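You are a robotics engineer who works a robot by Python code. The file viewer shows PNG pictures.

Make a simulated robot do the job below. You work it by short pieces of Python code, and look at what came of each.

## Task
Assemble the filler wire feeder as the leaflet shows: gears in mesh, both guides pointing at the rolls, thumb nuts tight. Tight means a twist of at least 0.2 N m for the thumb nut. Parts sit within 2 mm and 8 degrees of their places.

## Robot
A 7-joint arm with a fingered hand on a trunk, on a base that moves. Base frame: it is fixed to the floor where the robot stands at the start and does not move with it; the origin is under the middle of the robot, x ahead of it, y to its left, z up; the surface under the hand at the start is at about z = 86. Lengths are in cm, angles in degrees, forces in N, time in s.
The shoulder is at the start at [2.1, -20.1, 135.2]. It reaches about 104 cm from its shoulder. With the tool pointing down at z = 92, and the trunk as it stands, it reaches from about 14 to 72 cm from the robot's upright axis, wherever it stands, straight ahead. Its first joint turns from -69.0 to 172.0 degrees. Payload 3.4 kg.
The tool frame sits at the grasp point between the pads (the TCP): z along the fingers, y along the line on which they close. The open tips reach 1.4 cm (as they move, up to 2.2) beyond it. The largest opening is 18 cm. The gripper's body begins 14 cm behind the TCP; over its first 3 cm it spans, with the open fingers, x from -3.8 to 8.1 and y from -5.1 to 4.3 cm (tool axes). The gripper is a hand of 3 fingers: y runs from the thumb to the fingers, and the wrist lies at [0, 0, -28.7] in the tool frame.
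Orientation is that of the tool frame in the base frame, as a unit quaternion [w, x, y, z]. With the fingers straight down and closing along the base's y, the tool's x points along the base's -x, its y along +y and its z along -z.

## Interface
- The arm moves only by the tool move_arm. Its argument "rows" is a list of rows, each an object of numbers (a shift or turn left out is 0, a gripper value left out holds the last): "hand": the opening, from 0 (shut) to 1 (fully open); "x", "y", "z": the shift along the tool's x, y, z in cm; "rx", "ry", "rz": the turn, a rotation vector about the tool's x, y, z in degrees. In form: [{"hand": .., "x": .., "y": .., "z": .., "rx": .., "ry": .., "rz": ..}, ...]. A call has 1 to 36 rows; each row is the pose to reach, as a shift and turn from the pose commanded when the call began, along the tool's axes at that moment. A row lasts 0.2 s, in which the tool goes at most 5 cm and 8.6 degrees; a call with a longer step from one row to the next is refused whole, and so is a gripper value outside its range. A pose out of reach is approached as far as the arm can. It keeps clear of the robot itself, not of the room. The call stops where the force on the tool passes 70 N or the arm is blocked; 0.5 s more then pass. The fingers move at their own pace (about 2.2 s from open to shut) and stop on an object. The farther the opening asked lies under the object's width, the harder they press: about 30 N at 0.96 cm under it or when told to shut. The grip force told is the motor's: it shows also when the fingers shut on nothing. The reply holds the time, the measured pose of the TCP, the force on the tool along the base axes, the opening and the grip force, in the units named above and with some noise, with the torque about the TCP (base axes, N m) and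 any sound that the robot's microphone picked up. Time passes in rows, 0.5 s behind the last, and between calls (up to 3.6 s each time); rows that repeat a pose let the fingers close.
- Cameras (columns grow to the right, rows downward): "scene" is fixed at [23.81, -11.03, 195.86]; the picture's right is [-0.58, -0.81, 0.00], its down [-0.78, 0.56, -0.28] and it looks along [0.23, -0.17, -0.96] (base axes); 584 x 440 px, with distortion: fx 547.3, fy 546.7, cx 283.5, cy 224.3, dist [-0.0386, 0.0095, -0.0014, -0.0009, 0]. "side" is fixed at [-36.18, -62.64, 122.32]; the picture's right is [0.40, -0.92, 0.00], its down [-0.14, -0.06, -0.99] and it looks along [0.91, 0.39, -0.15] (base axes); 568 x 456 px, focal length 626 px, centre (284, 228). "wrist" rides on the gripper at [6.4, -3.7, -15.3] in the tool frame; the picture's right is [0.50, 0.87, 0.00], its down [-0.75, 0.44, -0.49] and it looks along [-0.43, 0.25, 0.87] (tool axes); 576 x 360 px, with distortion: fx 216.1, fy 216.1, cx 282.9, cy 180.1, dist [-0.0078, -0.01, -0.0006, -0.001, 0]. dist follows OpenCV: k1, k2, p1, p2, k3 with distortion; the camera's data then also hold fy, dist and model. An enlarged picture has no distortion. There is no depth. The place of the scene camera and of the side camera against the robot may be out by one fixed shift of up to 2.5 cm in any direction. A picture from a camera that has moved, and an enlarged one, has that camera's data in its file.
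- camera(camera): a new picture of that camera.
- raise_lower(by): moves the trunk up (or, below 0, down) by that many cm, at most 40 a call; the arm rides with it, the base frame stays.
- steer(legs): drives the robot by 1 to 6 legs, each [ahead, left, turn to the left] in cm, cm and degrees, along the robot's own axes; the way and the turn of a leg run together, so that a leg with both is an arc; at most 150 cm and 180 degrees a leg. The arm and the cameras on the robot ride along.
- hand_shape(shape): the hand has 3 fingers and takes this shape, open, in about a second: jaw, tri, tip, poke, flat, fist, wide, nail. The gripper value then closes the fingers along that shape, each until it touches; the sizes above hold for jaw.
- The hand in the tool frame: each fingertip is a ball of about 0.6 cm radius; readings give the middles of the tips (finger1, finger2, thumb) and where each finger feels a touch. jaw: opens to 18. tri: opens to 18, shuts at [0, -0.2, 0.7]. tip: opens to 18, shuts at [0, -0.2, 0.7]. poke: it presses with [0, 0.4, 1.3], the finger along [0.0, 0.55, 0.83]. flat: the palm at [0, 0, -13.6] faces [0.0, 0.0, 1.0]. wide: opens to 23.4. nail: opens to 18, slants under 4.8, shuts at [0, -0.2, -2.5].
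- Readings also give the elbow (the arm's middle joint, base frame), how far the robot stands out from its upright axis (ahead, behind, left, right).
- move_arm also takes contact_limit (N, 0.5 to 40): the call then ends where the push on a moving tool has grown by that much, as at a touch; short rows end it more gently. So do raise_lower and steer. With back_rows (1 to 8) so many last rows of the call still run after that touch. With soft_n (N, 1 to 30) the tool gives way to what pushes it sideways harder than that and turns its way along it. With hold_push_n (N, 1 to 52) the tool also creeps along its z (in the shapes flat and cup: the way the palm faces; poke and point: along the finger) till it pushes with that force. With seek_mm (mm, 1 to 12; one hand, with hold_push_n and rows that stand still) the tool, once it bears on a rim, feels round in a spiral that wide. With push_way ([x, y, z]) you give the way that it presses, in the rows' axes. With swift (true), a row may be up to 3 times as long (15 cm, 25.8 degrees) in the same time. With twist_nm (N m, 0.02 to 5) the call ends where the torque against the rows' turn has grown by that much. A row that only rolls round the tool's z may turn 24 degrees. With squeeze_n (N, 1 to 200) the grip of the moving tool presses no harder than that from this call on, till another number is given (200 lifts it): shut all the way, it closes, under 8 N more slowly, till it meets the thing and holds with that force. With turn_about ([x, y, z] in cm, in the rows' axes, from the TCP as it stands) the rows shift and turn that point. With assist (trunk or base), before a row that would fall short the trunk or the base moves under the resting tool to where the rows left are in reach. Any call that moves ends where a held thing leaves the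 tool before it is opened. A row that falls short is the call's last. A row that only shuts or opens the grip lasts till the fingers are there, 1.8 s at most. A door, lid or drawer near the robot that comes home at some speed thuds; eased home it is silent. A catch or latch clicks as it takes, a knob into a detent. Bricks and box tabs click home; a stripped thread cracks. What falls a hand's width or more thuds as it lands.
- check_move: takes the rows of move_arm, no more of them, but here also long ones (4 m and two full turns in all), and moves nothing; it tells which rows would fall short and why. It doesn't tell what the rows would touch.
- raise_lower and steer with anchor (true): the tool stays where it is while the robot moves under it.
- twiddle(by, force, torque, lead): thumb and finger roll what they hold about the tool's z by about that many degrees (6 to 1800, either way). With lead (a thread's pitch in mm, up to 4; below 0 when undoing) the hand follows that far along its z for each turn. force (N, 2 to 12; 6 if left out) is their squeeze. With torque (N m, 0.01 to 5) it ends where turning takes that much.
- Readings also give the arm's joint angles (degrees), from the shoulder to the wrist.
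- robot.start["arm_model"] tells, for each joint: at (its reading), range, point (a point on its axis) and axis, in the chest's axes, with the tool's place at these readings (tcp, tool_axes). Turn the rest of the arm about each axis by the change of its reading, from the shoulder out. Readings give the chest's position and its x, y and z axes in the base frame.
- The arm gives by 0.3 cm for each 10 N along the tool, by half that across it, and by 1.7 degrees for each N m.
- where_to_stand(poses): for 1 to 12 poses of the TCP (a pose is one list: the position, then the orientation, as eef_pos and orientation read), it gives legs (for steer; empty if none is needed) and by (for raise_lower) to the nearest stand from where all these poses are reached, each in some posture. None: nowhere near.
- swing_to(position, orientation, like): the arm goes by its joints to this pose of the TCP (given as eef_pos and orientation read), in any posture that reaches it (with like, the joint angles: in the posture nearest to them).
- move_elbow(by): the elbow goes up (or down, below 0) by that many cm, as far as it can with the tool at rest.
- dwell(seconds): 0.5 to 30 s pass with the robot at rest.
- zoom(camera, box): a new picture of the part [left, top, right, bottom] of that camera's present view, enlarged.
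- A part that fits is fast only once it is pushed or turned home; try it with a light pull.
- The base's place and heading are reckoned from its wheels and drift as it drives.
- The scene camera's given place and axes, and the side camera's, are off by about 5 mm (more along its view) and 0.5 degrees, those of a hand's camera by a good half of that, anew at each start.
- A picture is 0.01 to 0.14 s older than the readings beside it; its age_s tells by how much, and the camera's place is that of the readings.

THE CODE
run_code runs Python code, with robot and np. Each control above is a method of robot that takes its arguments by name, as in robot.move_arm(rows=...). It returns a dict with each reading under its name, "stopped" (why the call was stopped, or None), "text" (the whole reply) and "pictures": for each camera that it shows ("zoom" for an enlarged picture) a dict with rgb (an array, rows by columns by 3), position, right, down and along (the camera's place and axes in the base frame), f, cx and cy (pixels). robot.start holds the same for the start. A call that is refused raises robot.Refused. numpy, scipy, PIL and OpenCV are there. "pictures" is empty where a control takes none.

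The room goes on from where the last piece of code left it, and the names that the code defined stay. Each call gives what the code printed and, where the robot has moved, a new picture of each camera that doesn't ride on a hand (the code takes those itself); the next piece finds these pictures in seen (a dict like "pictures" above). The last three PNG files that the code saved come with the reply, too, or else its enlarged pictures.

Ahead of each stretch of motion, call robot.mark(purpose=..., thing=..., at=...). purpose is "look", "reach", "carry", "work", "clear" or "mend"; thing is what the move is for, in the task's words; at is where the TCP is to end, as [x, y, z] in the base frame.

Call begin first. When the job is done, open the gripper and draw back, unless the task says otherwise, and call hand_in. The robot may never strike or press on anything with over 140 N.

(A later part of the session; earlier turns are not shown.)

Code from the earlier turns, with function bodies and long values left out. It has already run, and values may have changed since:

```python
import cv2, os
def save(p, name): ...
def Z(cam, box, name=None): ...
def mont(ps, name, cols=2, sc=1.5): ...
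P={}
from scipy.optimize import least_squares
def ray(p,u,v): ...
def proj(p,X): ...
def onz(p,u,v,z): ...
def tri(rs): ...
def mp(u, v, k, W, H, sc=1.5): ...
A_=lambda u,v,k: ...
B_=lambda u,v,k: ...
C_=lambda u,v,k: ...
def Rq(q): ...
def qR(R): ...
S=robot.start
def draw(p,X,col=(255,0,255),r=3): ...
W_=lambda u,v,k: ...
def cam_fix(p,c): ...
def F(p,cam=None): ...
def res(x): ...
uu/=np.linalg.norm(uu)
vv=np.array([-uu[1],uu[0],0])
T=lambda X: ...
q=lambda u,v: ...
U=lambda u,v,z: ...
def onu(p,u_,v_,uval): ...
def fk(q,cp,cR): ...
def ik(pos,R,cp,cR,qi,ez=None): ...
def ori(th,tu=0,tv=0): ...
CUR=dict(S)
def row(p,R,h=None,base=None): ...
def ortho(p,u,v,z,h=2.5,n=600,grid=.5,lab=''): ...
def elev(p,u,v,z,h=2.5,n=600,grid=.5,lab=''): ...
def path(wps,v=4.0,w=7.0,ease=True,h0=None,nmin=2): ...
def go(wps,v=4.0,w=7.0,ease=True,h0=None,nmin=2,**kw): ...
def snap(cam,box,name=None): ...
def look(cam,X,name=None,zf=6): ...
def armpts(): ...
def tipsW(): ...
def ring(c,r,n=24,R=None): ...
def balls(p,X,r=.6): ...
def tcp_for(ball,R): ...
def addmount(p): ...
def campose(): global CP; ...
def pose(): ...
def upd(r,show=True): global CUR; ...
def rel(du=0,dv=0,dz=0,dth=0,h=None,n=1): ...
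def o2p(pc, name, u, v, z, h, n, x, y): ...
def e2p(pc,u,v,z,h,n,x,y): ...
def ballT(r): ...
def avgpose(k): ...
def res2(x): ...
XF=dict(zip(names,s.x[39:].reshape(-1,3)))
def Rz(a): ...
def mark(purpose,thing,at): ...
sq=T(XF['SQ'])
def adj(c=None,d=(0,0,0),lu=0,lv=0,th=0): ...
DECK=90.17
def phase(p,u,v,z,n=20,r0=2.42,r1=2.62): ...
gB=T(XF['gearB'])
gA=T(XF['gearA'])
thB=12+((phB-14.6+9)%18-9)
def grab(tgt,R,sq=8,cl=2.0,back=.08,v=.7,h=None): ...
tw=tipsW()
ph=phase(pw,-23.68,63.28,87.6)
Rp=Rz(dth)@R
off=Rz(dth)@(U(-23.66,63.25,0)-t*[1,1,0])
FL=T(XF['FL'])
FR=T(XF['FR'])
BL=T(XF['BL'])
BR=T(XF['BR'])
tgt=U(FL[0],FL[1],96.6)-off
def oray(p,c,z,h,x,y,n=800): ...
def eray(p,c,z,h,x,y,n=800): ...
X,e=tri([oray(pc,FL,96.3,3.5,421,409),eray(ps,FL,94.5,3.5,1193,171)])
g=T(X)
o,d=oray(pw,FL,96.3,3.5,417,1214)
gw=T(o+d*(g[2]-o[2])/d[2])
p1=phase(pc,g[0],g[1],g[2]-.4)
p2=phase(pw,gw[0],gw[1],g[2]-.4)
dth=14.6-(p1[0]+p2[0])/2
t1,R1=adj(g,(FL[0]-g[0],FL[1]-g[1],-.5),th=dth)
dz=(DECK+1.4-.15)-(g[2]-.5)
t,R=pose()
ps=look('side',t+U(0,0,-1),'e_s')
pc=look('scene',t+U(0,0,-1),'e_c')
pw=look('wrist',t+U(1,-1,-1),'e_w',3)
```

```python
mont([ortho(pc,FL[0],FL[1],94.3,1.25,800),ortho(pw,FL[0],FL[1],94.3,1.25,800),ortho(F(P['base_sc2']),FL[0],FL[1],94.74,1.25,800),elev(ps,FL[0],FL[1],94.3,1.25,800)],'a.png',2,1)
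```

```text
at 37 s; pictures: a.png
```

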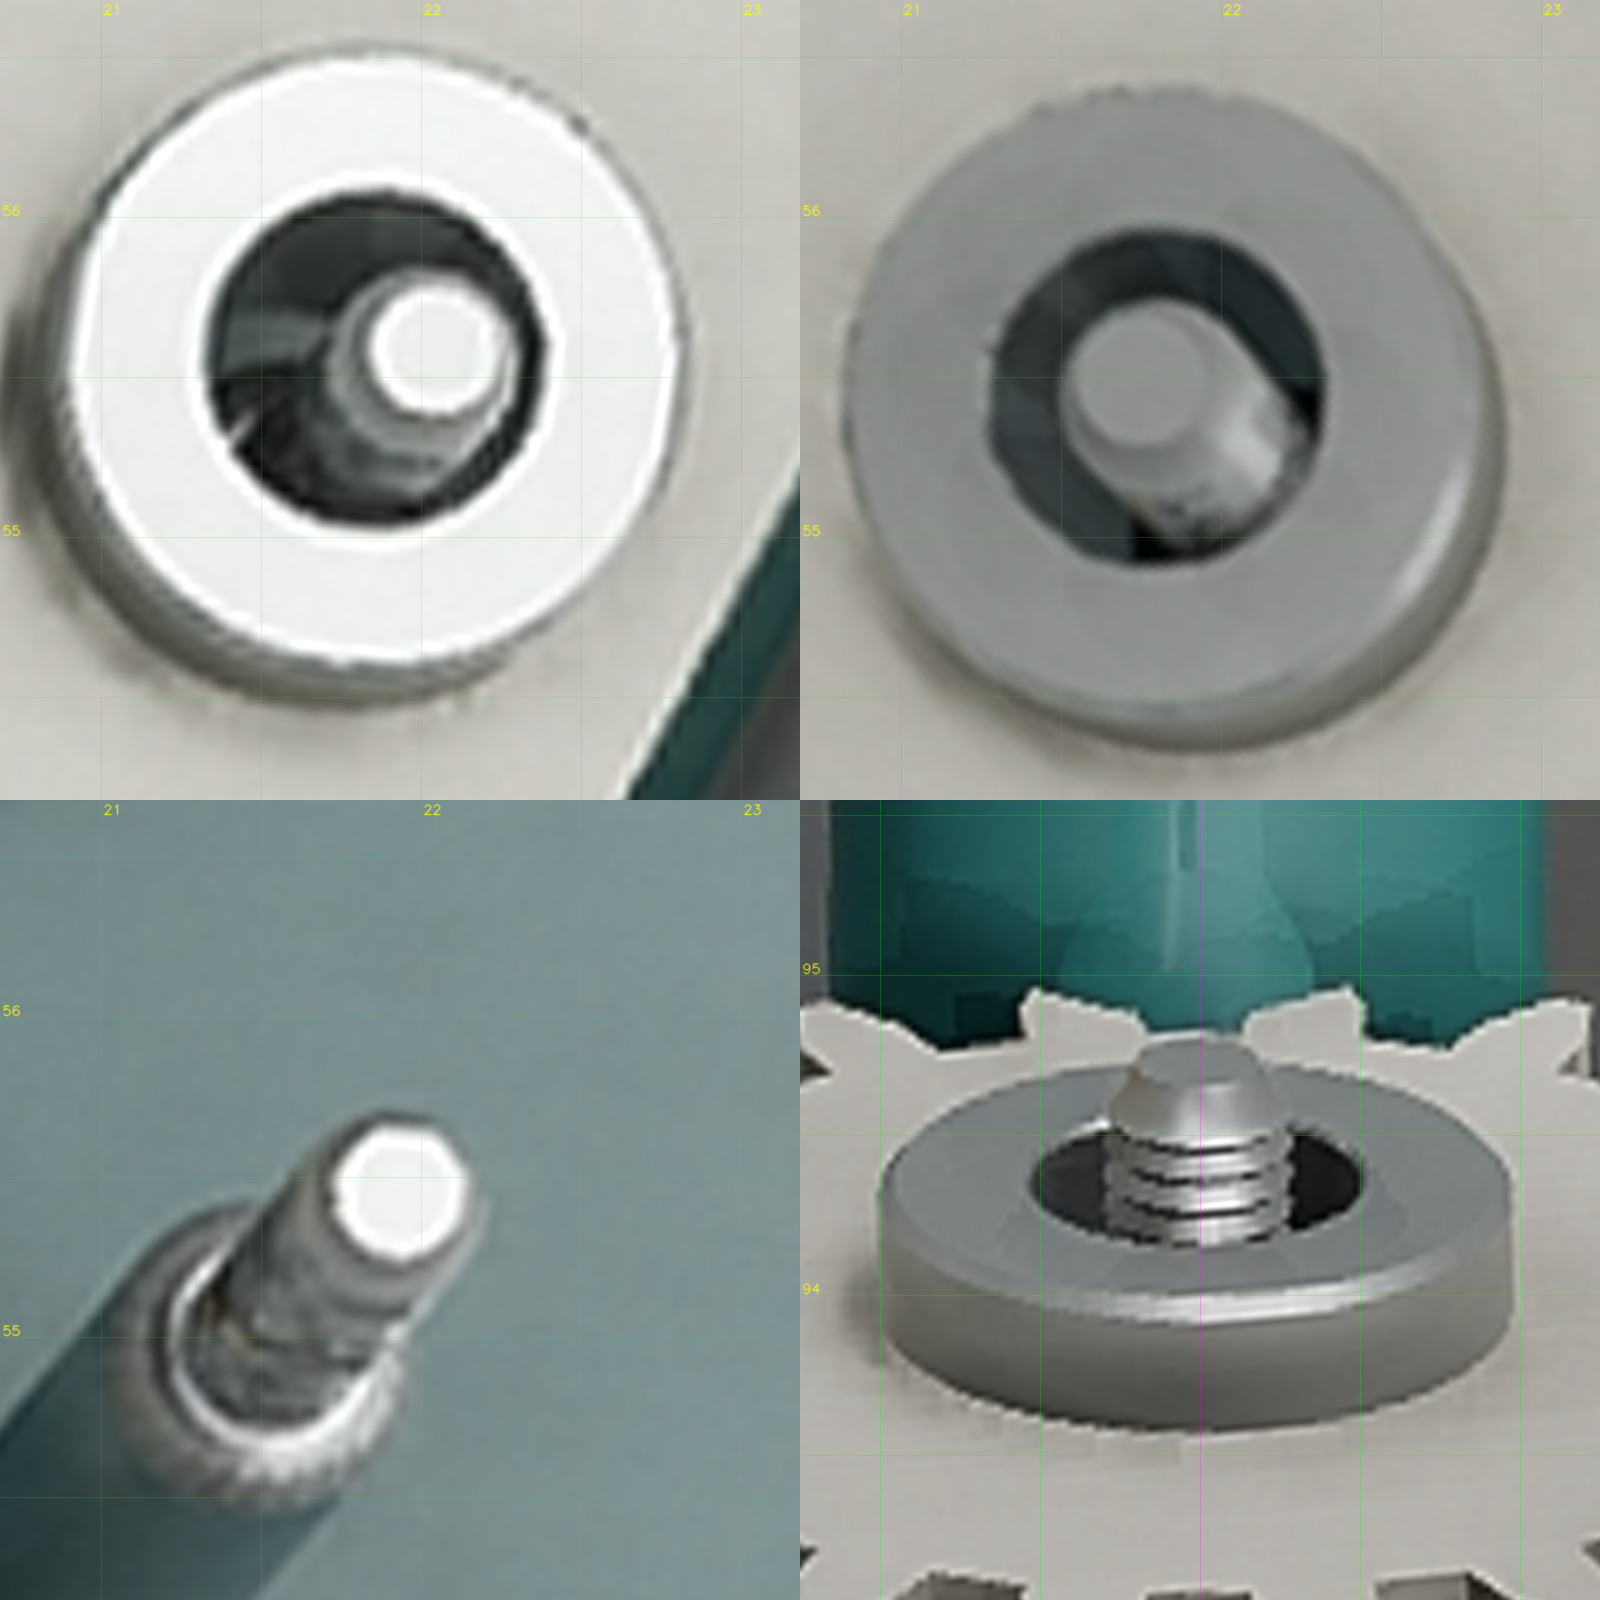

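```python
t,R=pose()
go([(t+U(.075,-.10,.02),R),(t+U(.075,-.10,-2.9),R)],v=.4,w=2,contact_limit=4)
t,R=pose()
ps=look('side',t+U(0,0,-1),'e_s');pc=look('scene',t+U(0,0,-1),'e_c');pw=look('wrist',t+U(1,-1,-1),'e_w',3)
mont([ortho(pw,23,54.5,DECK+1,4,800),elev(ps,FL[0],FL[1],92,3.5,800)],'a.png',2,1)
```

```text
t 38.4 stop stopped in row 4: the force on the tool changed by as much as was asked; the commanded pose now lies on the row's line, as far along as the tool got | uvz [22.11 55.13 93.94] th 11.8 lean -0.1 0.2 | F [ 1.98 -2.21 -0.3 ] M [-0.06  0.01 -0.02] open 4.71 ff 8.0
    fingertips: [[2.31, 1.46, 0.67], [-2.83, 1.57, 0.6], [0.0, -2.81, 0.72]] | touch: [[2.03, 1.43, 0.66], [-2.61, 1.54, 0.63], [-0.13, -2.49, 0.76]] | joint angles: [34.3, 92.7, -56.4, 127.3, 77.8, -71.4, -34.2] | joints allow a turn about the tool's z of: [200.0, -130.0] | stopped in row 4: the force on the tool changed by as much as was asked; the commanded pose now lies on the row's line, as far along as the tool got
at 38 s; pictures: scene, side, a.png
```

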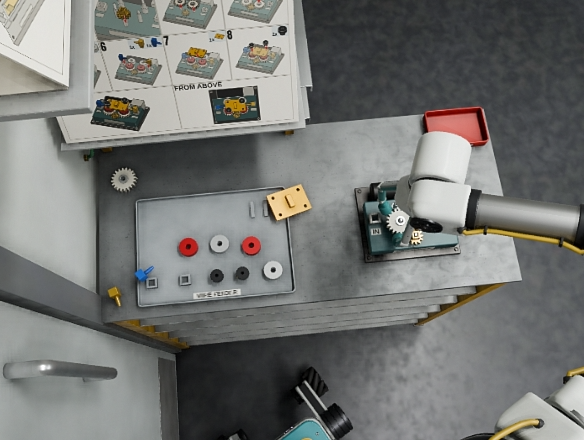

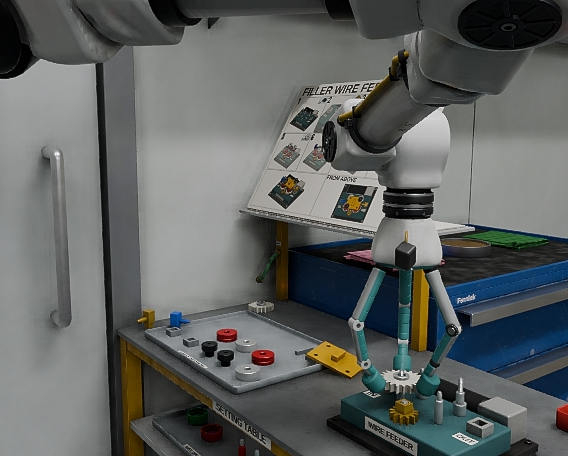

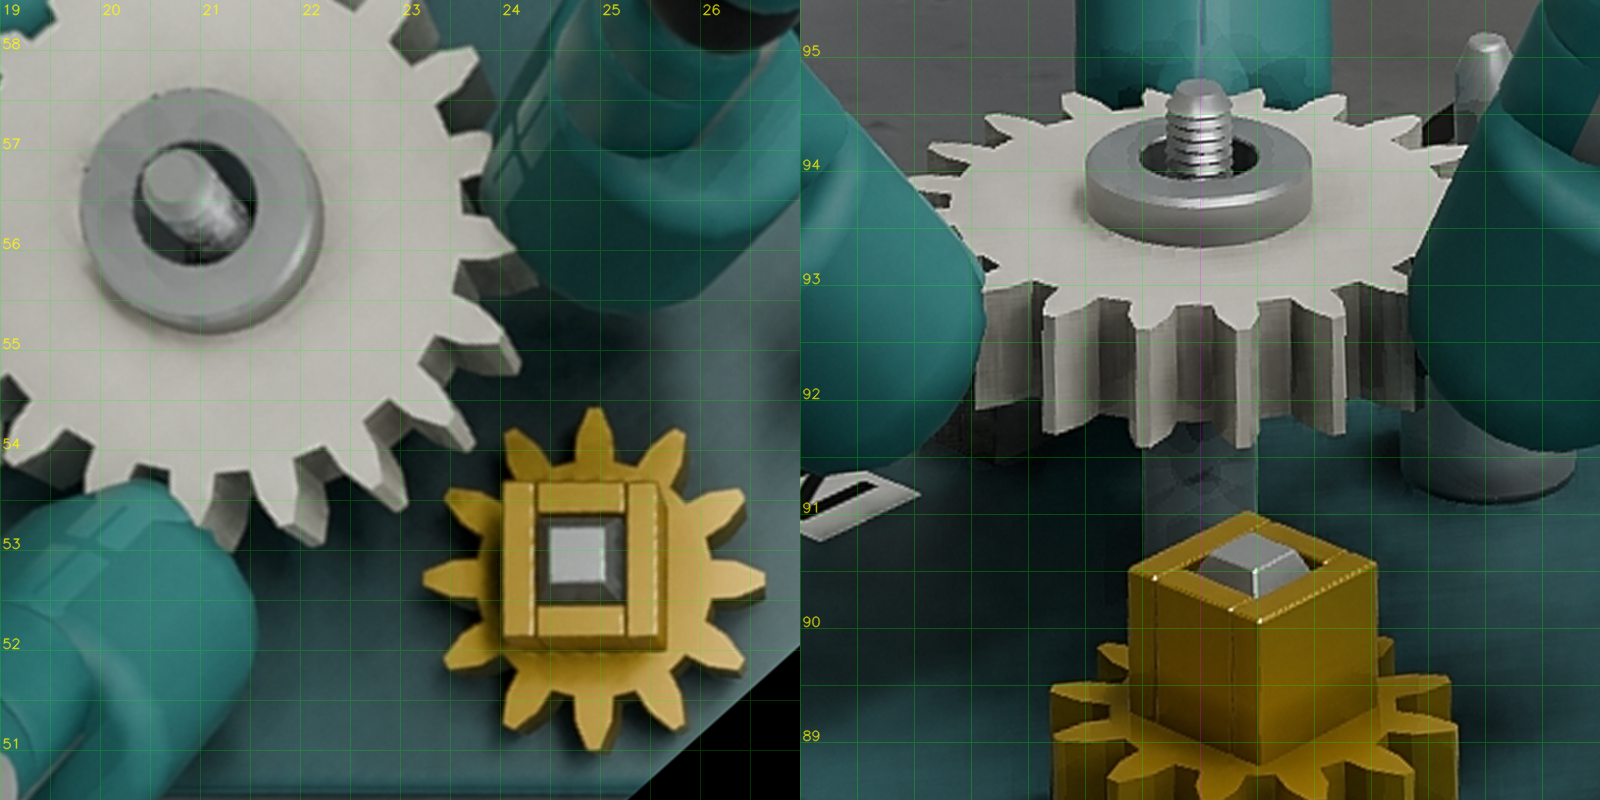

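```python
def circ(p,u,v,z,r,dr=.15,sign=0,it=3,ret=False):
    """fit the centre of a circular edge of radius r on the plane z"""
    im=cv2.GaussianBlur(np.asarray(p['rgb']).astype(np.float32),(0,0),.7);a=np.linspace(0,2*np.pi,90,endpoint=False)
    for i in range(it):
        rr=np.linspace(r-dr,r+dr,41);X=(u+np.outer(np.cos(a),rr)).reshape(-1,1)*uu+(v+np.outer(np.sin(a),rr)).reshape(-1,1)*vv+[0,0,z]
        m=proj(p,X).reshape(len(a),len(rr),2).astype(np.float32);s_=cv2.remap(im,m[...,0],m[...,1],cv2.INTER_CUBIC)
        g=np.gradient(s_,axis=1);g=np.linalg.norm(g,axis=2) if sign==0 else sign*g.sum(2)
        k=g.argmax(1);w=g.max(1);w=np.clip(w/np.percentile(w,60),0,1)*(k>0)*(k<40)
        px,py=u+np.cos(a)*rr[k],v+np.sin(a)*rr[k]
        s=least_squares(lambda x:np.r_[w*(np.hypot(px-x[0],py-x[1])-x[2]),(x[2]-r)*.7],[u,v,r],loss='cauchy',f_scale=.012)
        u,v,rf=s.x;dr=max(dr*.7,.07)
    return np.array([u,v,rf,np.mean((np.abs(np.hypot(px-u,py-v)-rf)<.025)&(w>.3))])
cw=circ(pw,FL[0],FL[1],94.12,.53,.2,1);cc=circ(pc,FL[0],FL[1],94.12,.53,.15,1);print(cw,cc)
p2=phase(pw,cw[0],cw[1],93.72);p1=phase(pc,cc[0],cc[1],93.72);print(p1,p2)
dth=14.6-p2[0]
t1,R1=adj((FL[0],FL[1],94),(.06,-.07,-.4),th=dth)
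go([(t1,R1),(t1+U(.02,-.02,-2.3),R1)],v=.4,w=2,contact_limit=6)
t,R=pose()
ps=look('side',t+U(0,0,-1),'e_s');pc=look('scene',t+U(0,0,-1),'e_c');pw=look('wrist',t+U(1,-1,-1),'e_w',3)
mont([ortho(pw,23,54.5,DECK+1,4,800),elev(ps,FL[0],FL[1],92,3.5,800)],'a.png',2,1)
```

```text
[21.93 55.37  0.52  0.94] [21.9  55.48  0.53  1.  ]
(np.float64(14.093386694775658), np.float64(0.553084430812511)) (np.float64(14.093779553839418), np.float64(0.7970629127545573))
t 40.5 stop None | uvz [22.2  55.11 91.42] th 12.2 lean -0.0 0.2 | F [-0.37  1.63  1.  ] M [0.04 0.   0.  ] open 4.7 ff 8.0
    fingertips: [[2.31, 1.46, 0.67], [-2.83, 1.57, 0.6], [0.05, -2.76, 0.59]] | touch: [[2.08, 1.41, 0.73], [-2.53, 1.57, 0.65], [-0.01, -2.52, 0.69]] | joint angles: [32.3, 91.3, -58.1, 125.9, 74.8, -68.7, -34.2] | joints allow a turn about the tool's z of: [200.0, -130.0]
at 41 s; pictures: scene, side, a.png
```

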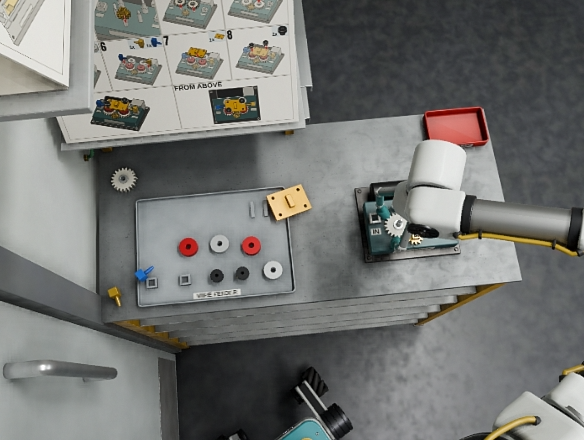

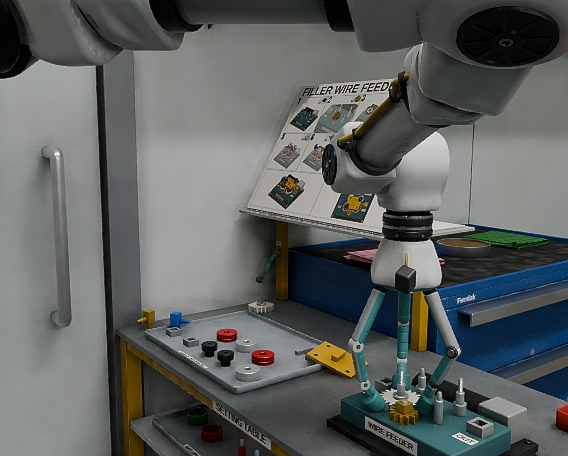

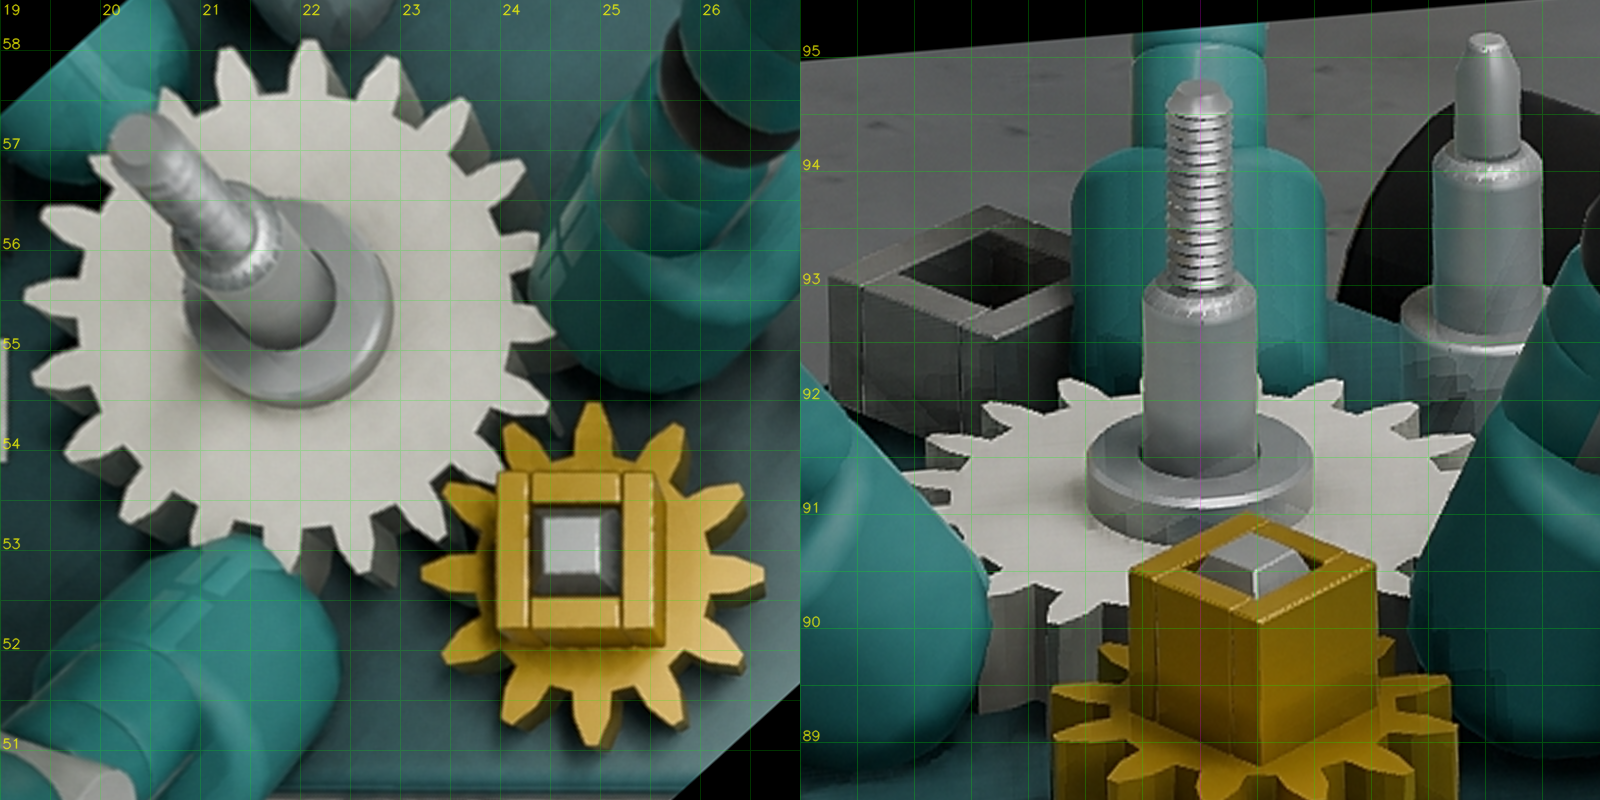

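```python
sd=F(S['pictures']['side'],'side');sc=F(S['pictures']['scene'],'scene')
print('leaflet top',T(onu(sd,457,74,3.2)),'bottom',T(onu(sd,390,236,3.2)),'post',T(onz(sd,418,351,86.1)),'ledge under',T(onu(sd,391,243,4.45)))
print('feeder plate',[T(onz(sc,*x,86.9)) for x in [(355,188),(364,263),(461,253)]])
def handpts(t,R,r):
    a=np.radians(np.arange(0,360,15));pts=[]
    for z,rad in [(-13.7,4.2),(-15,4.4),(-16.5,4.2),(-18,3.6),(-19.2,3.1),(-21,3.1),(-23,3.1),(-25,3.8),(-29,3.8)]:
        pts+=[('body',np.array([rad*np.cos(x),rad*np.sin(x),z]),0) for x in a]
    for d in [(.866,.5),(-.866,.5),(0,-1)]:
        rk=5.6+.42*r;J=[(r,.7),(r+1.7-.08*r,-1.9),(rk,-6.4),(3.2,-14)]
        for (r0,z0),(r1,z1) in zip(J[:-1],J[1:]):
            for f in np.linspace(0,1,5): rr=r0+f*(r1-r0);pts.append(('finger',np.array([rr*d[0],rr*d[1],z0+f*(z1-z0)]),.72))
    pts.append(('cam',np.array([6.4,-3.7,-15.6]),2.1))
    return [(n,T(t+R@p),rad) for n,p,rad in pts]
def clear(t,R,r,ez=119):
    cp=np.array(CUR['chest position']);cR=np.array(CUR['chest axes']).T
    qq,e=ik(t,R,cp,cR,np.array([62,15,-68,70,61,-88,-15.]),ez);_,_,pts,axs=fk(qq,cp,cR)
    H=handpts(t,R,r)+[('wrist',T(pts[5]+s_*axs[5]),4.0) for s_ in (0,-3,-6)]+[('wrist',T(pts[5]-8*axs[5]),3.0)]
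    def box(p,lo,hi): return np.linalg.norm(np.maximum(np.maximum(lo-p,p-hi),0))
    o={}
    for nm,f in dict(wall=lambda p:p[0]+40.2,ledge=lambda p:box(p,np.array([-41,71,105.9]),np.array([4.5,92,107.2])),frame=lambda p:box(p,np.array([-45,38,0]),np.array([-39.2,48,200])),
                     leaflet=lambda p:min(box(p,np.array([-41,72.3+k*.55,107+k]),np.array([3.3,95,108+k])) for k in range(0,26,1))).items():
        d=[(round(float(f(p)-rad),1),n) for n,p,rad in H];o[nm]=min(d)
    return np.round(qq),round(e,2),o
Rd_=ori(20,8,-30);B1=np.array([1.12,.65,.7])
def dragpose(u,v,z): return U(u,v,z)-Rd_@B1
for b_ in [(-33,67,91.5),(gA[0],gA[1],89.0),(gA[0],gA[1],87.85),(0,72,87.85)]:
    print(b_,T(dragpose(*b_)),clear(dragpose(*b_),Rd_,1.3,116))
print([T(dragpose(gA[0],gA[1],87.85)+Rd_@x) for x in ballT(1.3)])
print(robot.check_move(rows=[row(U(22,55,98),pose()[1]),row(dragpose(-33,67,91.5),Rd_),row(dragpose(gA[0],gA[1],87.8),Rd_),row(dragpose(12,71.5,87.8),Rd_)])['text'])
```

```text
leaflet top [  3.2   86.76 133.58] bottom [  3.2   72.1  107.39] post [ 2.52 80.78 86.1 ] ledge under [  4.45  71.08 106.54]
feeder plate [array([15.11, 65.72, 86.9 ]), array([14.75, 49.27, 86.9 ]), array([34.97, 49.32, 86.9 ])]
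(-33, 67, 91.5) [-32.64  67.76  92.7 ] (array([ 59.,  16., -74.,  79.,  29., -81., -19.]), np.float64(0.0), {'wall': (3.2, 'finger'), 'ledge': (5.2, 'finger'), 'frame': (6.3, 'wrist'), 'leaflet': (6.9, 'finger')})
(np.float64(-34.275582160361424), np.float64(72.73038497273102), 89.0) [-33.91  73.49  90.2 ] (array([ 59.,  10., -70.,  60.,  28., -72., -28.]), np.float64(0.0), {'wall': (1.9, 'finger'), 'ledge': (1.3, 'body'), 'frame': (5.9, 'wrist'), 'leaflet': (3.0, 'body')})
(np.float64(-34.275582160361424), np.float64(72.73038497273102), 87.85) [-33.91  73.49  89.05] (array([ 59.,  10., -72.,  59.,  29., -70., -27.]), np.float64(0.0), {'wall': (1.9, 'finger'), 'ledge': (2.1, 'body'), 'frame': (6.0, 'wrist'), 'leaflet': (3.8, 'body')})
(0, 72, 87.85) [ 0.36 72.76 89.05] (array([ 32.,  56., -54., 107.,  30., -68., -31.]), np.float64(0.0), {'wall': (36.2, 'finger'), 'ledge': (2.6, 'body'), 'frame': (38.4, 'wrist'), 'leaflet': (4.3, 'body')})
[array([-34.28,  72.74,  87.83]), array([-34.96,  74.54,  88.99]), array([-32.78,  74.28,  88.5 ])]
every row is in reach
fingertips at the last pose, as now bent (base frame): [[54.9, -45.4, 87.2], [59.2, -45.9, 89.8], [56.1, -49.7, 88.6]]
at 41 s; pictures: scene, side
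```

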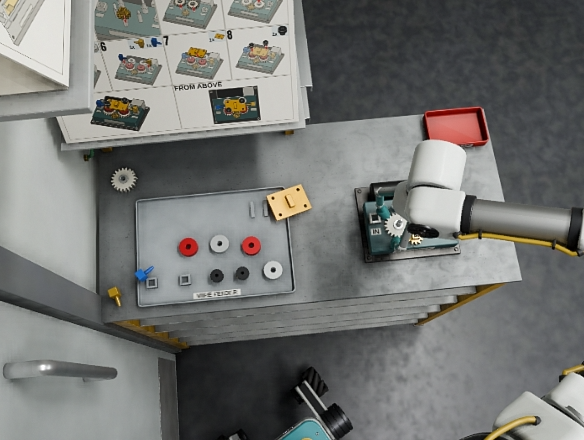

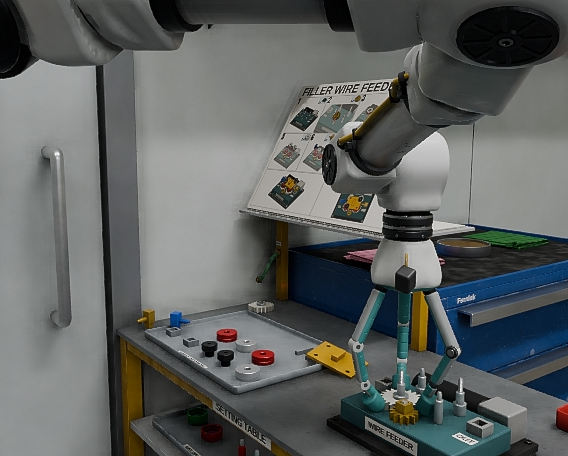

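```python
t,R=pose();mark('clear','white gear',t+U(0,0,6))
upd(robot.move_arm(rows=[{'hand':.315}]),False)
mark('reach','second white gear',dragpose(gA[0],gA[1],87.85))
go([(t+U(0,0,2.5),R,.315),(t+U(-1,0,6.5),R,.315),(U(3,58,99.5),ori(16,3,-12),.2),(dragpose(-26,65,93.5),Rd_,.08),(dragpose(-33,69.5,90),Rd_,.08),(dragpose(gA[0],gA[1],88.9),Rd_,.08)],v=3.5)
armpts();tw=tipsW();print([T(x) for x in tw])
pw=look('wrist',XF['gearA'],'f_w',4);ps=look('side',XF['gearA']+[0,0,1],'f_s');pc=look('scene',XF['gearA'],'f_c')
mont([ortho(balls(pc,tw),gA[0],gA[1],gA[2],3.5,800),elev(balls(ps,tw),gA[0],gA[1],88.5,3.5,800),ortho(pw,gA[0],gA[1],gA[2],3.5,800),snap('side',[170,150,360,330])],'a.png',2,1)
```

```text
t 46.7 stop None | uvz [-33.89  73.84  90.03] th 19.1 lean 7.3 -28.7 | F [-0.53 -0.08  0.4 ] M [-0.02 -0.02 -0.03] open 1.46 ff 0.1
    fingertips: [[1.2, 0.74, 0.85], [-1.2, 0.69, 0.77], [-0.01, -1.42, 0.75]] | joint angles: [60.5, 10.4, -73.4, 60.7, 30.3, -71.7, -26.0] | joints allow a turn about the tool's z of: [230.0, -170.0]
elbow [  2.1   43.18 116.73] wrist [-30.75  59.13 114.71] cap [-31.99  51.36 110.34] chest [0.63, -0.3, 134.93]
[array([-34.33,  73.06,  88.64]), array([-35.01,  74.96,  89.95]), array([-32.65,  74.68,  89.46])]
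at 47 s; pictures: scene, side, a.png
```

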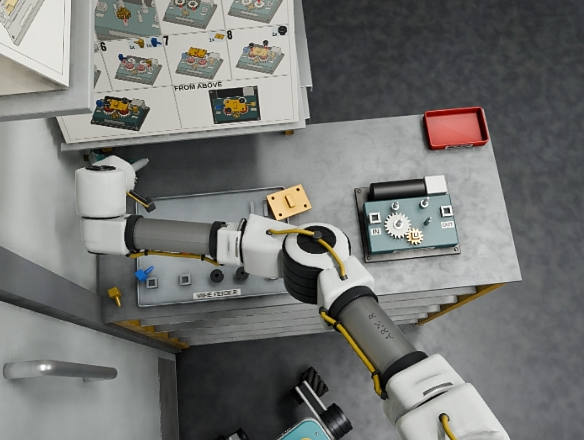

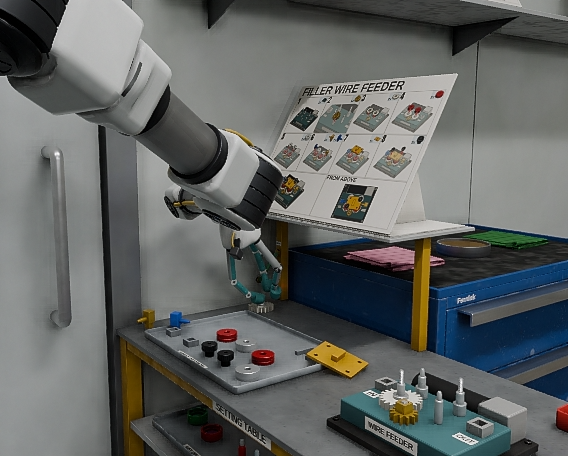

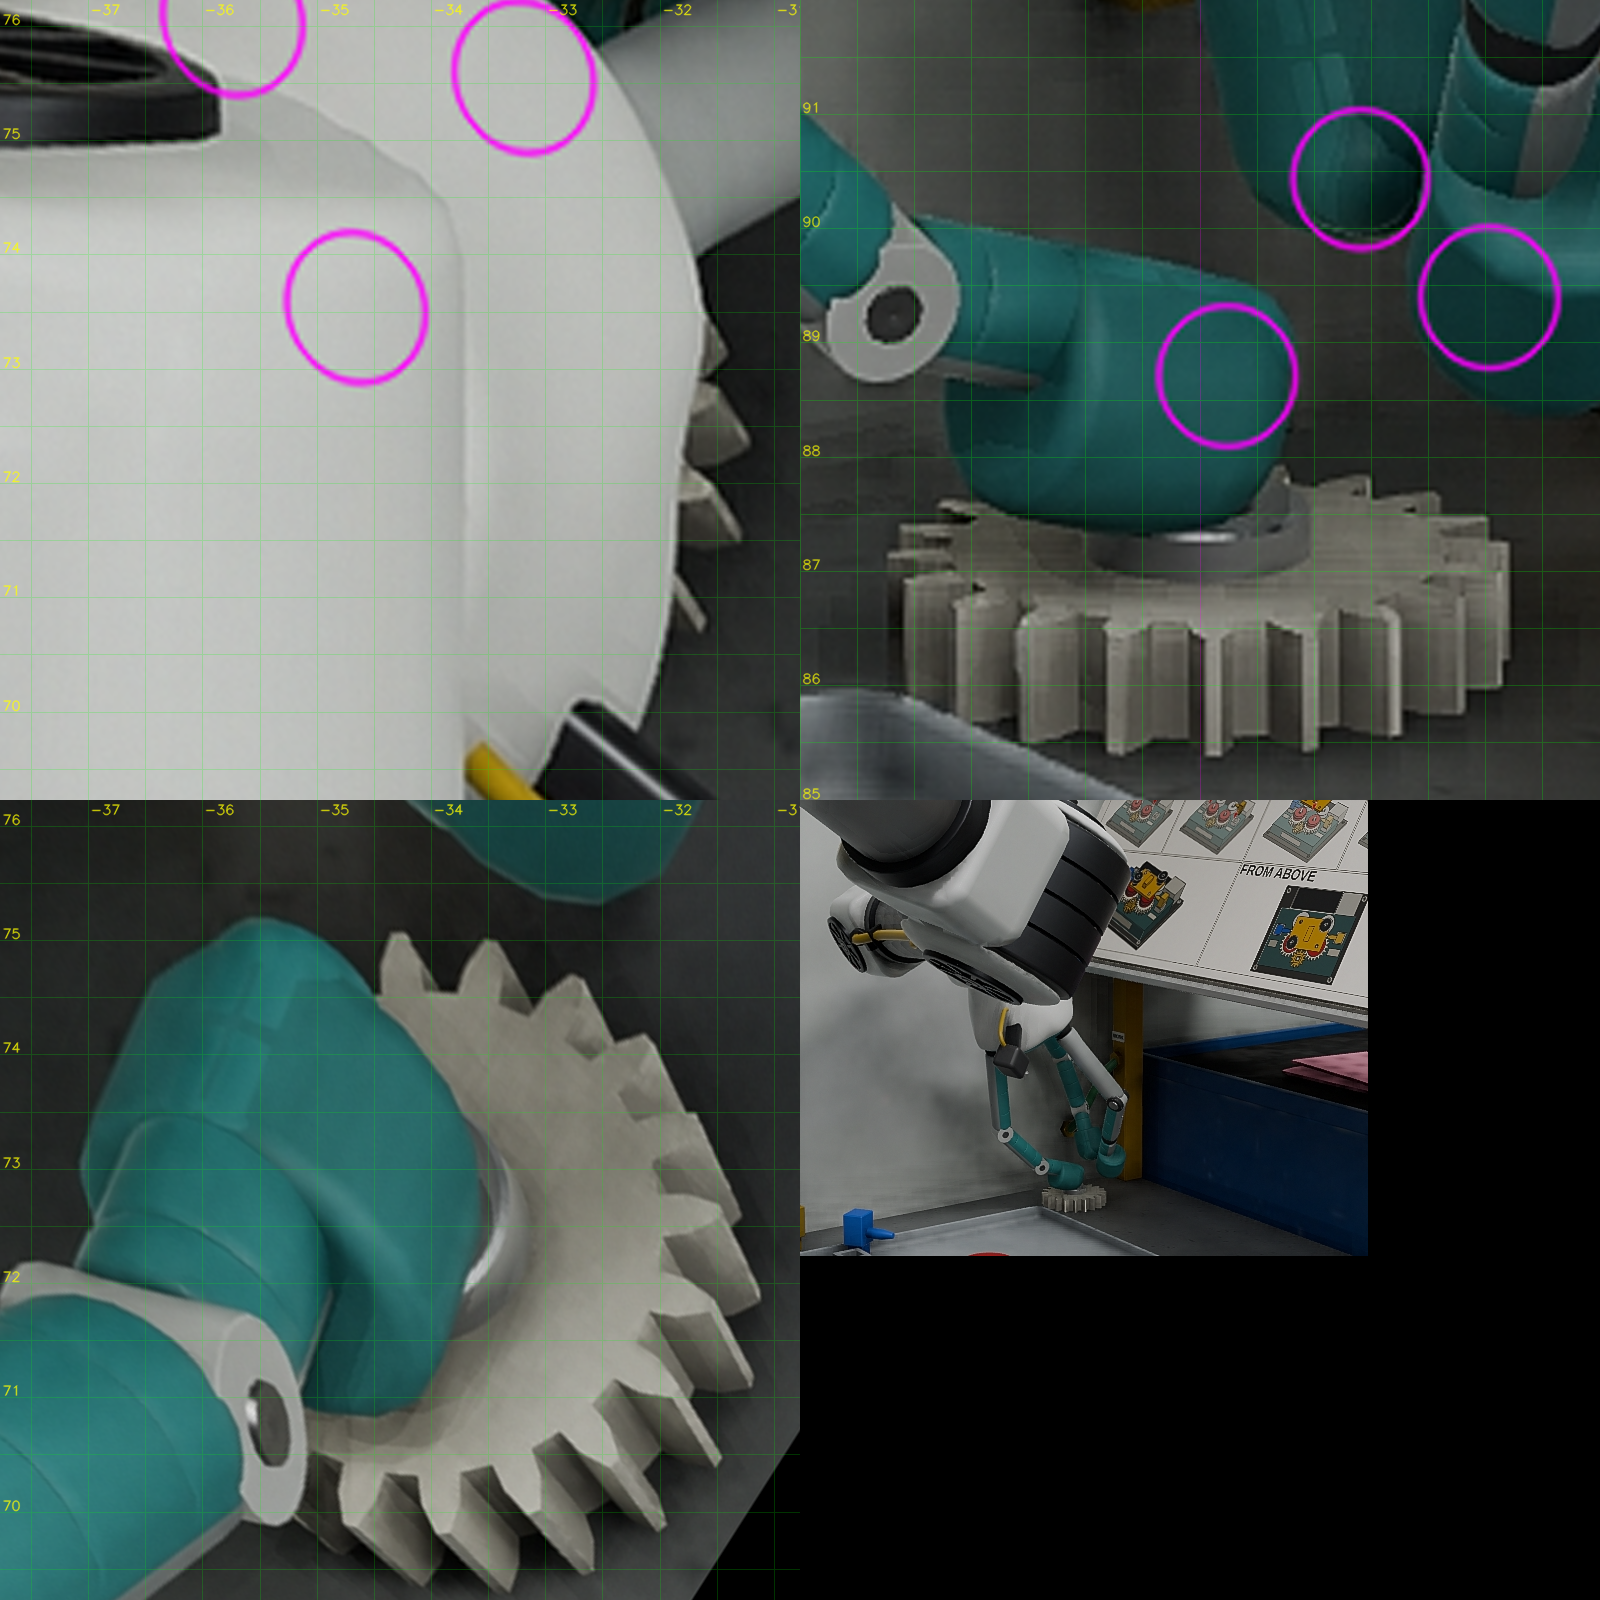

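```python
def lean(th,direc,ang):
    a=np.radians(direc);return ori(th,ang*np.cos(a),ang*np.sin(a))
def mid(r,zb=.78): return np.array([.433*r,-.25*r,zb])
for ang in (28,31):
    Rg=lean(343.3,283.3,ang)
    for z in (88.4,86.75):
        tg=U(gA[0]+.06,gA[1]-.26,z)-Rg@mid(4.0);print(ang,z,T(tg),clear(tg,Rg,4.0,116),[T(tg+Rg@x) for x in ballT(4.0)])
Rg=lean(343.3,283.3,29);Rp=Rz(-72.9)@Rg;tp=U(FR[0],FR[1],DECK+.68)-Rp@mid(3.4,.65)
H=handpts(tp,Rp,3.8)
for nm,X in dict(FL=FL,BL=BL,BR=BR,SQ=sq).items():
    print(nm,min((round(np.hypot(np.hypot(p[0]-X[0],p[1]-X[1]),max(0,p[2]-X[2]))-rad,2),n) for n,p,rad in H))
print(robot.check_move(rows=[row(tg,Rg),row(U(-25,64,95),Rg),row(U(0,57,100),Rz(-40)@Rg),row(tp+U(0,0,6),Rp),row(tp,Rp)])['text'])
```

```text
28 88.4 [-34.54  73.83  90.03] (array([ 59.,   6., -64.,  54.,  28., -74.,   3.]), np.float64(0.0), {'wall': (0.2, 'finger'), 'ledge': (0.6, 'body'), 'frame': (5.1, 'wrist'), 'leaflet': (2.2, 'body')}) [array([-37.58,  71.65,  88.45]), array([-35.43,  77.6 ,  91.27]), array([-30.84,  73.24,  88.45])]
28 86.75 [-34.54  73.83  88.38] (array([ 59.,   6., -67.,  53.,  29., -71.,   4.]), np.float64(0.0), {'wall': (0.2, 'finger'), 'ledge': (1.4, 'body'), 'frame': (5.2, 'wrist'), 'leaflet': (3.1, 'body')}) [array([-37.58,  71.65,  86.8 ]), array([-35.43,  77.6 ,  89.62]), array([-30.84,  73.24,  86.8 ])]
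31 88.4 [-34.52  73.75  90.1 ] (array([ 59.,   9., -69.,  59.,  28., -72.,   8.]), np.float64(0.0), {'wall': (0.3, 'finger'), 'ledge': (1.2, 'body'), 'frame': (5.0, 'wrist'), 'leaflet': (2.9, 'body')}) [array([-37.58,  71.64,  88.45]), array([-35.39,  77.45,  91.54]), array([-30.84,  73.24,  88.45])]
31 86.75 [-34.52  73.75  88.45] (array([ 59.,   8., -72.,  57.,  29., -70.,   9.]), np.float64(0.0), {'wall': (0.3, 'finger'), 'ledge': (2.2, 'body'), 'frame': (5.2, 'wrist'), 'leaflet': (3.9, 'body')}) [array([-37.58,  71.64,  86.8 ]), array([-35.39,  77.45,  89.89]), array([-30.84,  73.24,  86.8 ])]
FL (np.float64(2.11), 'finger')
BL (np.float64(0.41), 'finger')
BR (np.float64(1.41), 'finger')
SQ (np.float64(3.45), 'finger')
every row is in reach
fingertips at the last pose, as now bent (base frame): [[35.1, -52.9, 91.1], [33.9, -54.7, 92.1], [32.7, -52.9, 91.2]]
at 47 s; pictures: scene, side
```

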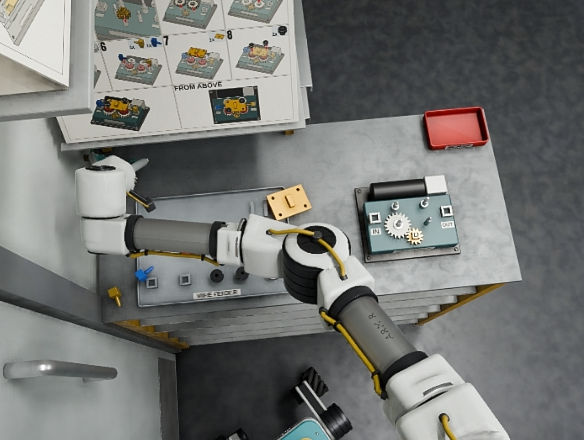

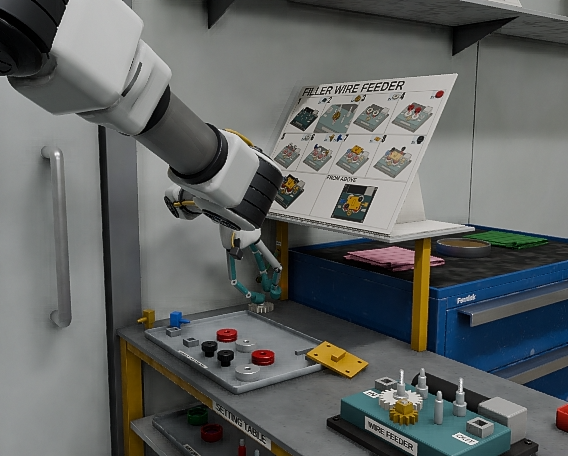

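```python
Rg=lean(343.3,283.3,29);Rp=Rz(125.1)@Rg;tp=U(FR[0],FR[1],DECK+.68)-Rp@mid(3.4,.65)
tg=U(gA[0]+.05,gA[1]-.24,88.35)-Rg@mid(4.0)
print(robot.check_move(rows=[row(tg,Rg),row(U(-25,64,95),Rg),row(U(-5,56,100),Rz(40)@Rg),row(U(15,54,100),Rz(90)@Rg),row(tp+U(0,0,6),Rp),row(tp,Rp)])['text'])
mark('reach','second white gear',tg+U(0,0,-1.6))
go([(tg,Rg,.385)],v=1,w=6,contact_limit=4)
armpts();tw=tipsW();print([T(x) for x in tw])
pw=look('wrist',XF['gearA']+[0,0,.5],'f_w',3);ps=look('side',XF['gearA']+[0,0,1],'f_s')
mont([elev(balls(ps,tw),gA[0],gA[1],88.5,5,800),ortho(pw,gA[0],gA[1],gA[2]-.4,4.5,800),snap('wrist',None),snap('side',[170,150,360,330])],'a.png',2,1)
```

```text
every row is in reach
fingertips at the last pose, as now bent (base frame): [[32.5, -51.4, 91.1], [33.0, -49.3, 92.1], [34.8, -50.7, 91.2]]
t 49.1 stop None | uvz [-34.58  73.77  89.98] th -13.6 lean 6.7 -26.9 | F [-0.35 -0.2  -0.4 ] M [-0.03 -0.01 -0.02] open 6.79 ff 0.0
    fingertips: [[3.53, 1.94, 0.81], [-3.45, 2.08, 0.79], [-0.02, -4.17, 0.7]] | joint angles: [58.6, 5.6, -65.0, 54.7, 26.8, -73.2, 4.3] | joints allow a turn about the tool's z of: [190.0, -200.0]
elbow [ -0.43  41.38 116.01] wrist [-31.92  59.9  115.16] cap [-34.09  52.09 111.24] chest [0.59, -0.27, 135.05]
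[array([-37.61,  71.58,  88.29]), array([-35.54,  77.56,  91.24]), array([-30.72,  73.17,  88.35])]
at 49 s; pictures: scene, side, a.png
```

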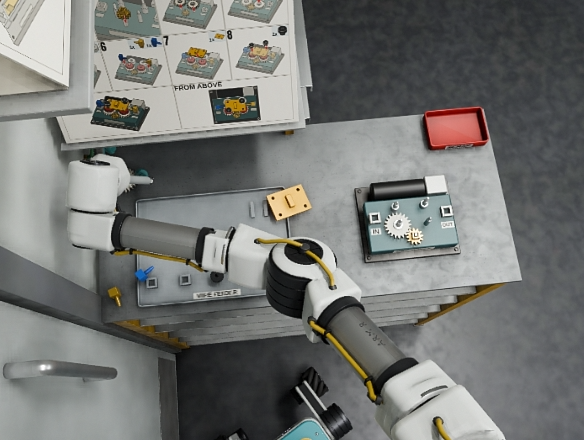

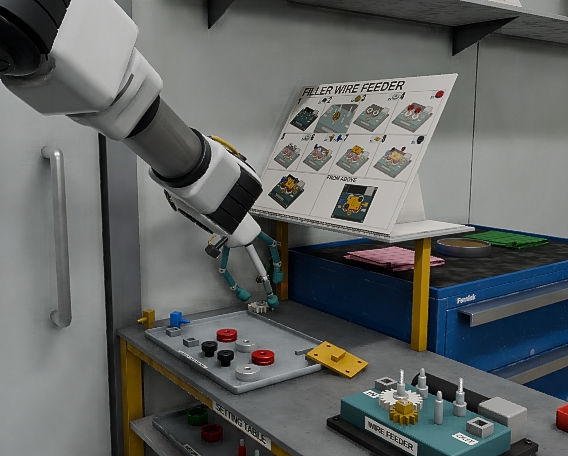

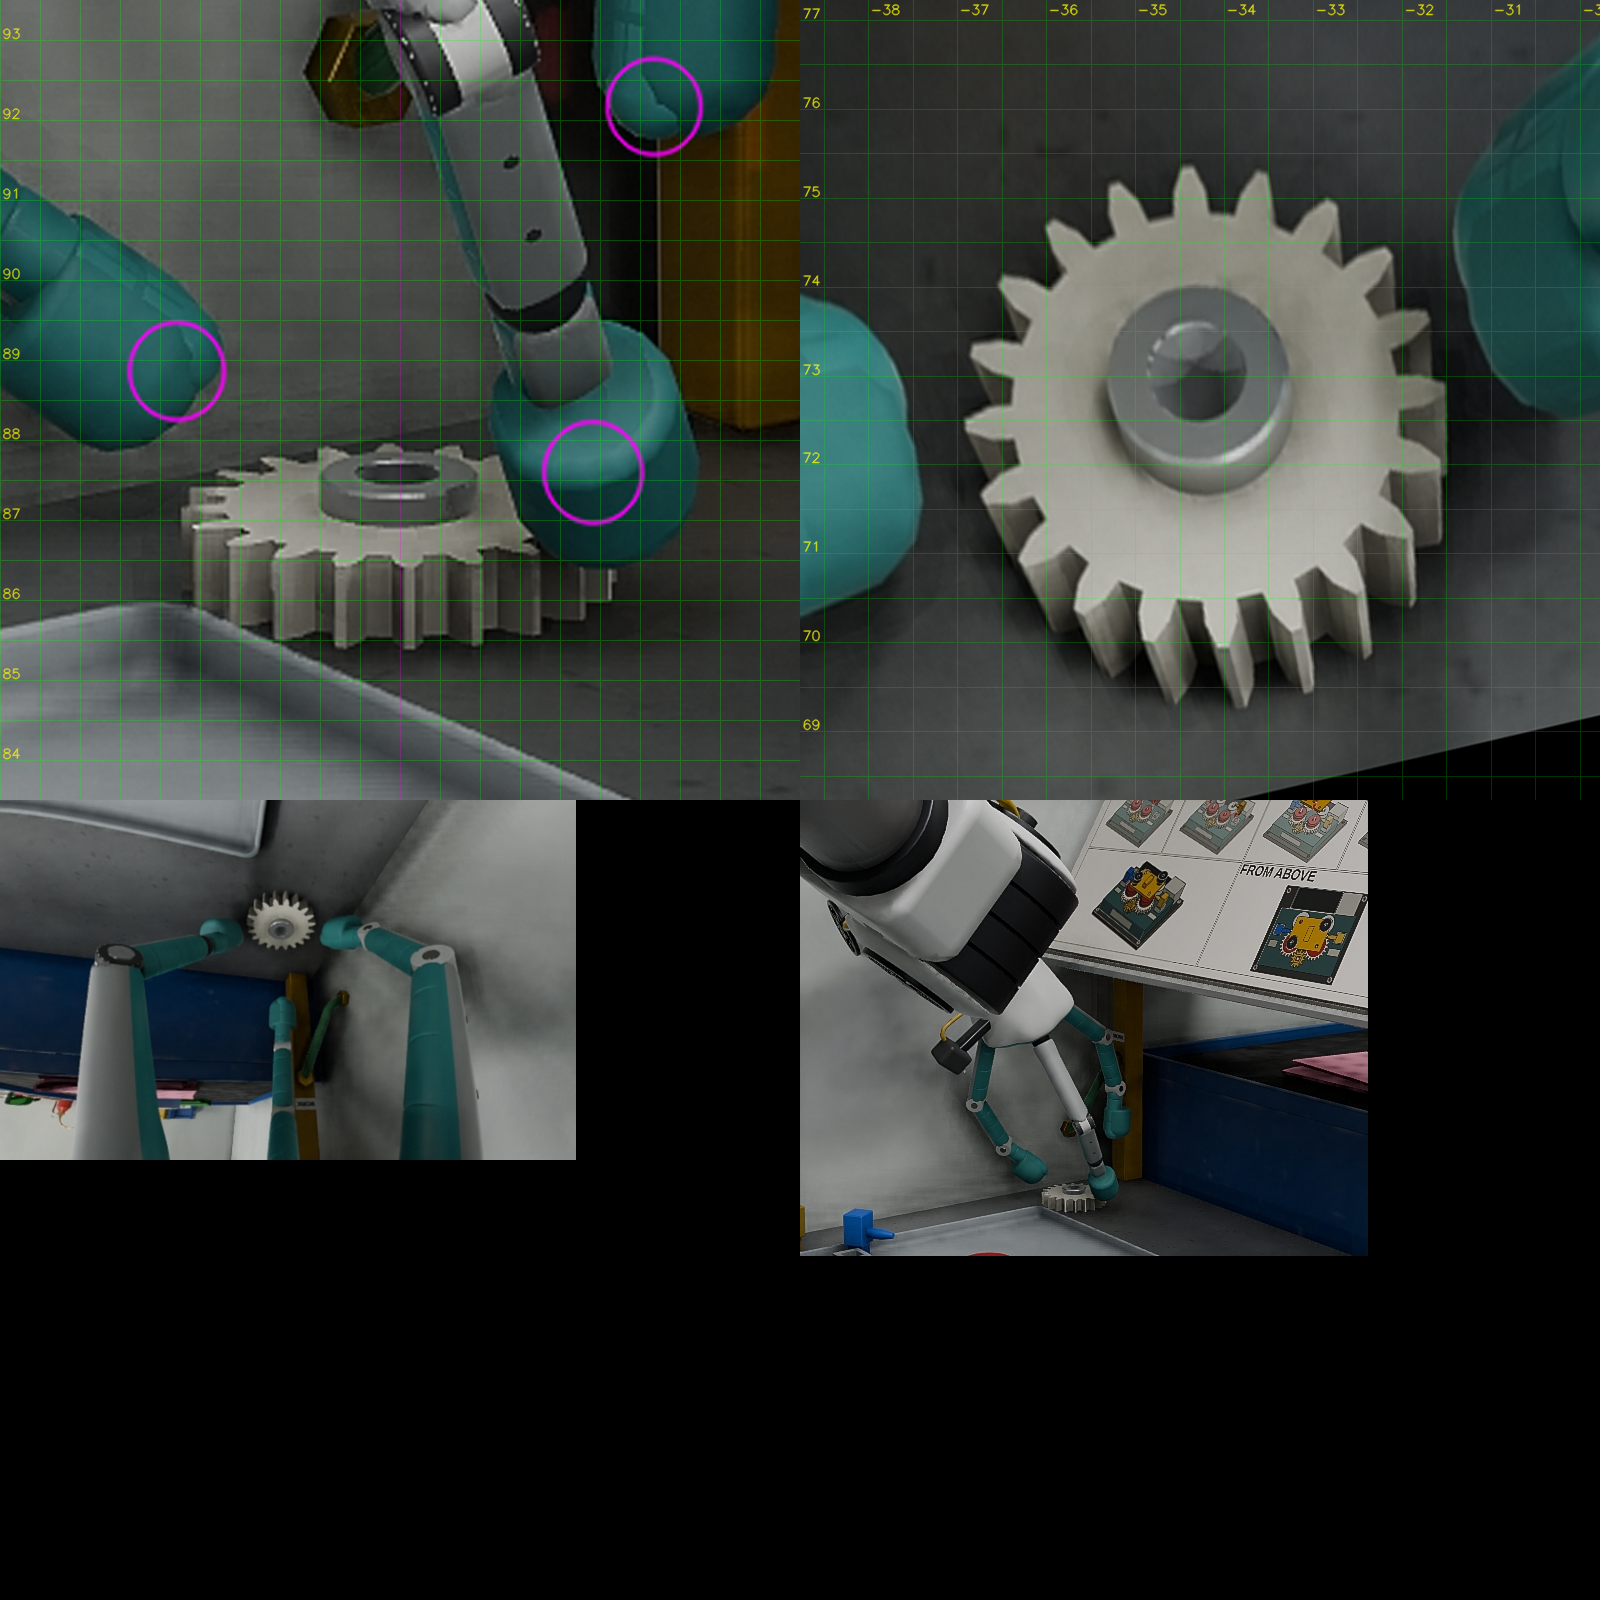

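```python
t,R=pose()
grab(t+U(-.05,0,-1.9),R,sq=7,back=-.1,v=.5)
tw=tipsW();print([T(x) for x in tw])
pw=look('wrist',XF['gearA']+[0,0,.5],'f_w',3);ps=look('side',XF['gearA']+[0,0,1],'f_s')
mont([elev(balls(ps,tw),gA[0],gA[1],88,4.5,800),ortho(pw,gA[0],gA[1],gA[2]-.4,4.5,800)],'a.png',2,1)
```

```text
t 52.3 stop None | uvz [-34.61  73.82  88.37] th -13.6 lean 6.6 -26.9 | F [-0.11  0.4   0.7 ] M [0.02 0.04 0.02] open 5.49 ff 0.1
    fingertips: [[3.25, 1.85, 0.75], [-1.94, 1.17, 0.74], [0.01, -3.85, 0.81]] | touch: [-, -, [0.42, -3.62, 1.05]] | joint angles: [57.9, 4.9, -65.4, 52.7, 26.3, -71.3, 4.3] | joints allow a turn about the tool's z of: [190.0, -200.0] | a touch in row 6; it went on from row 7
[array([-37.46,  71.82,  86.82]), array([-35.19,  76.09,  88.82]), array([-31.08,  73.32,  86.71])]
at 52 s; pictures: scene, side, a.png
```

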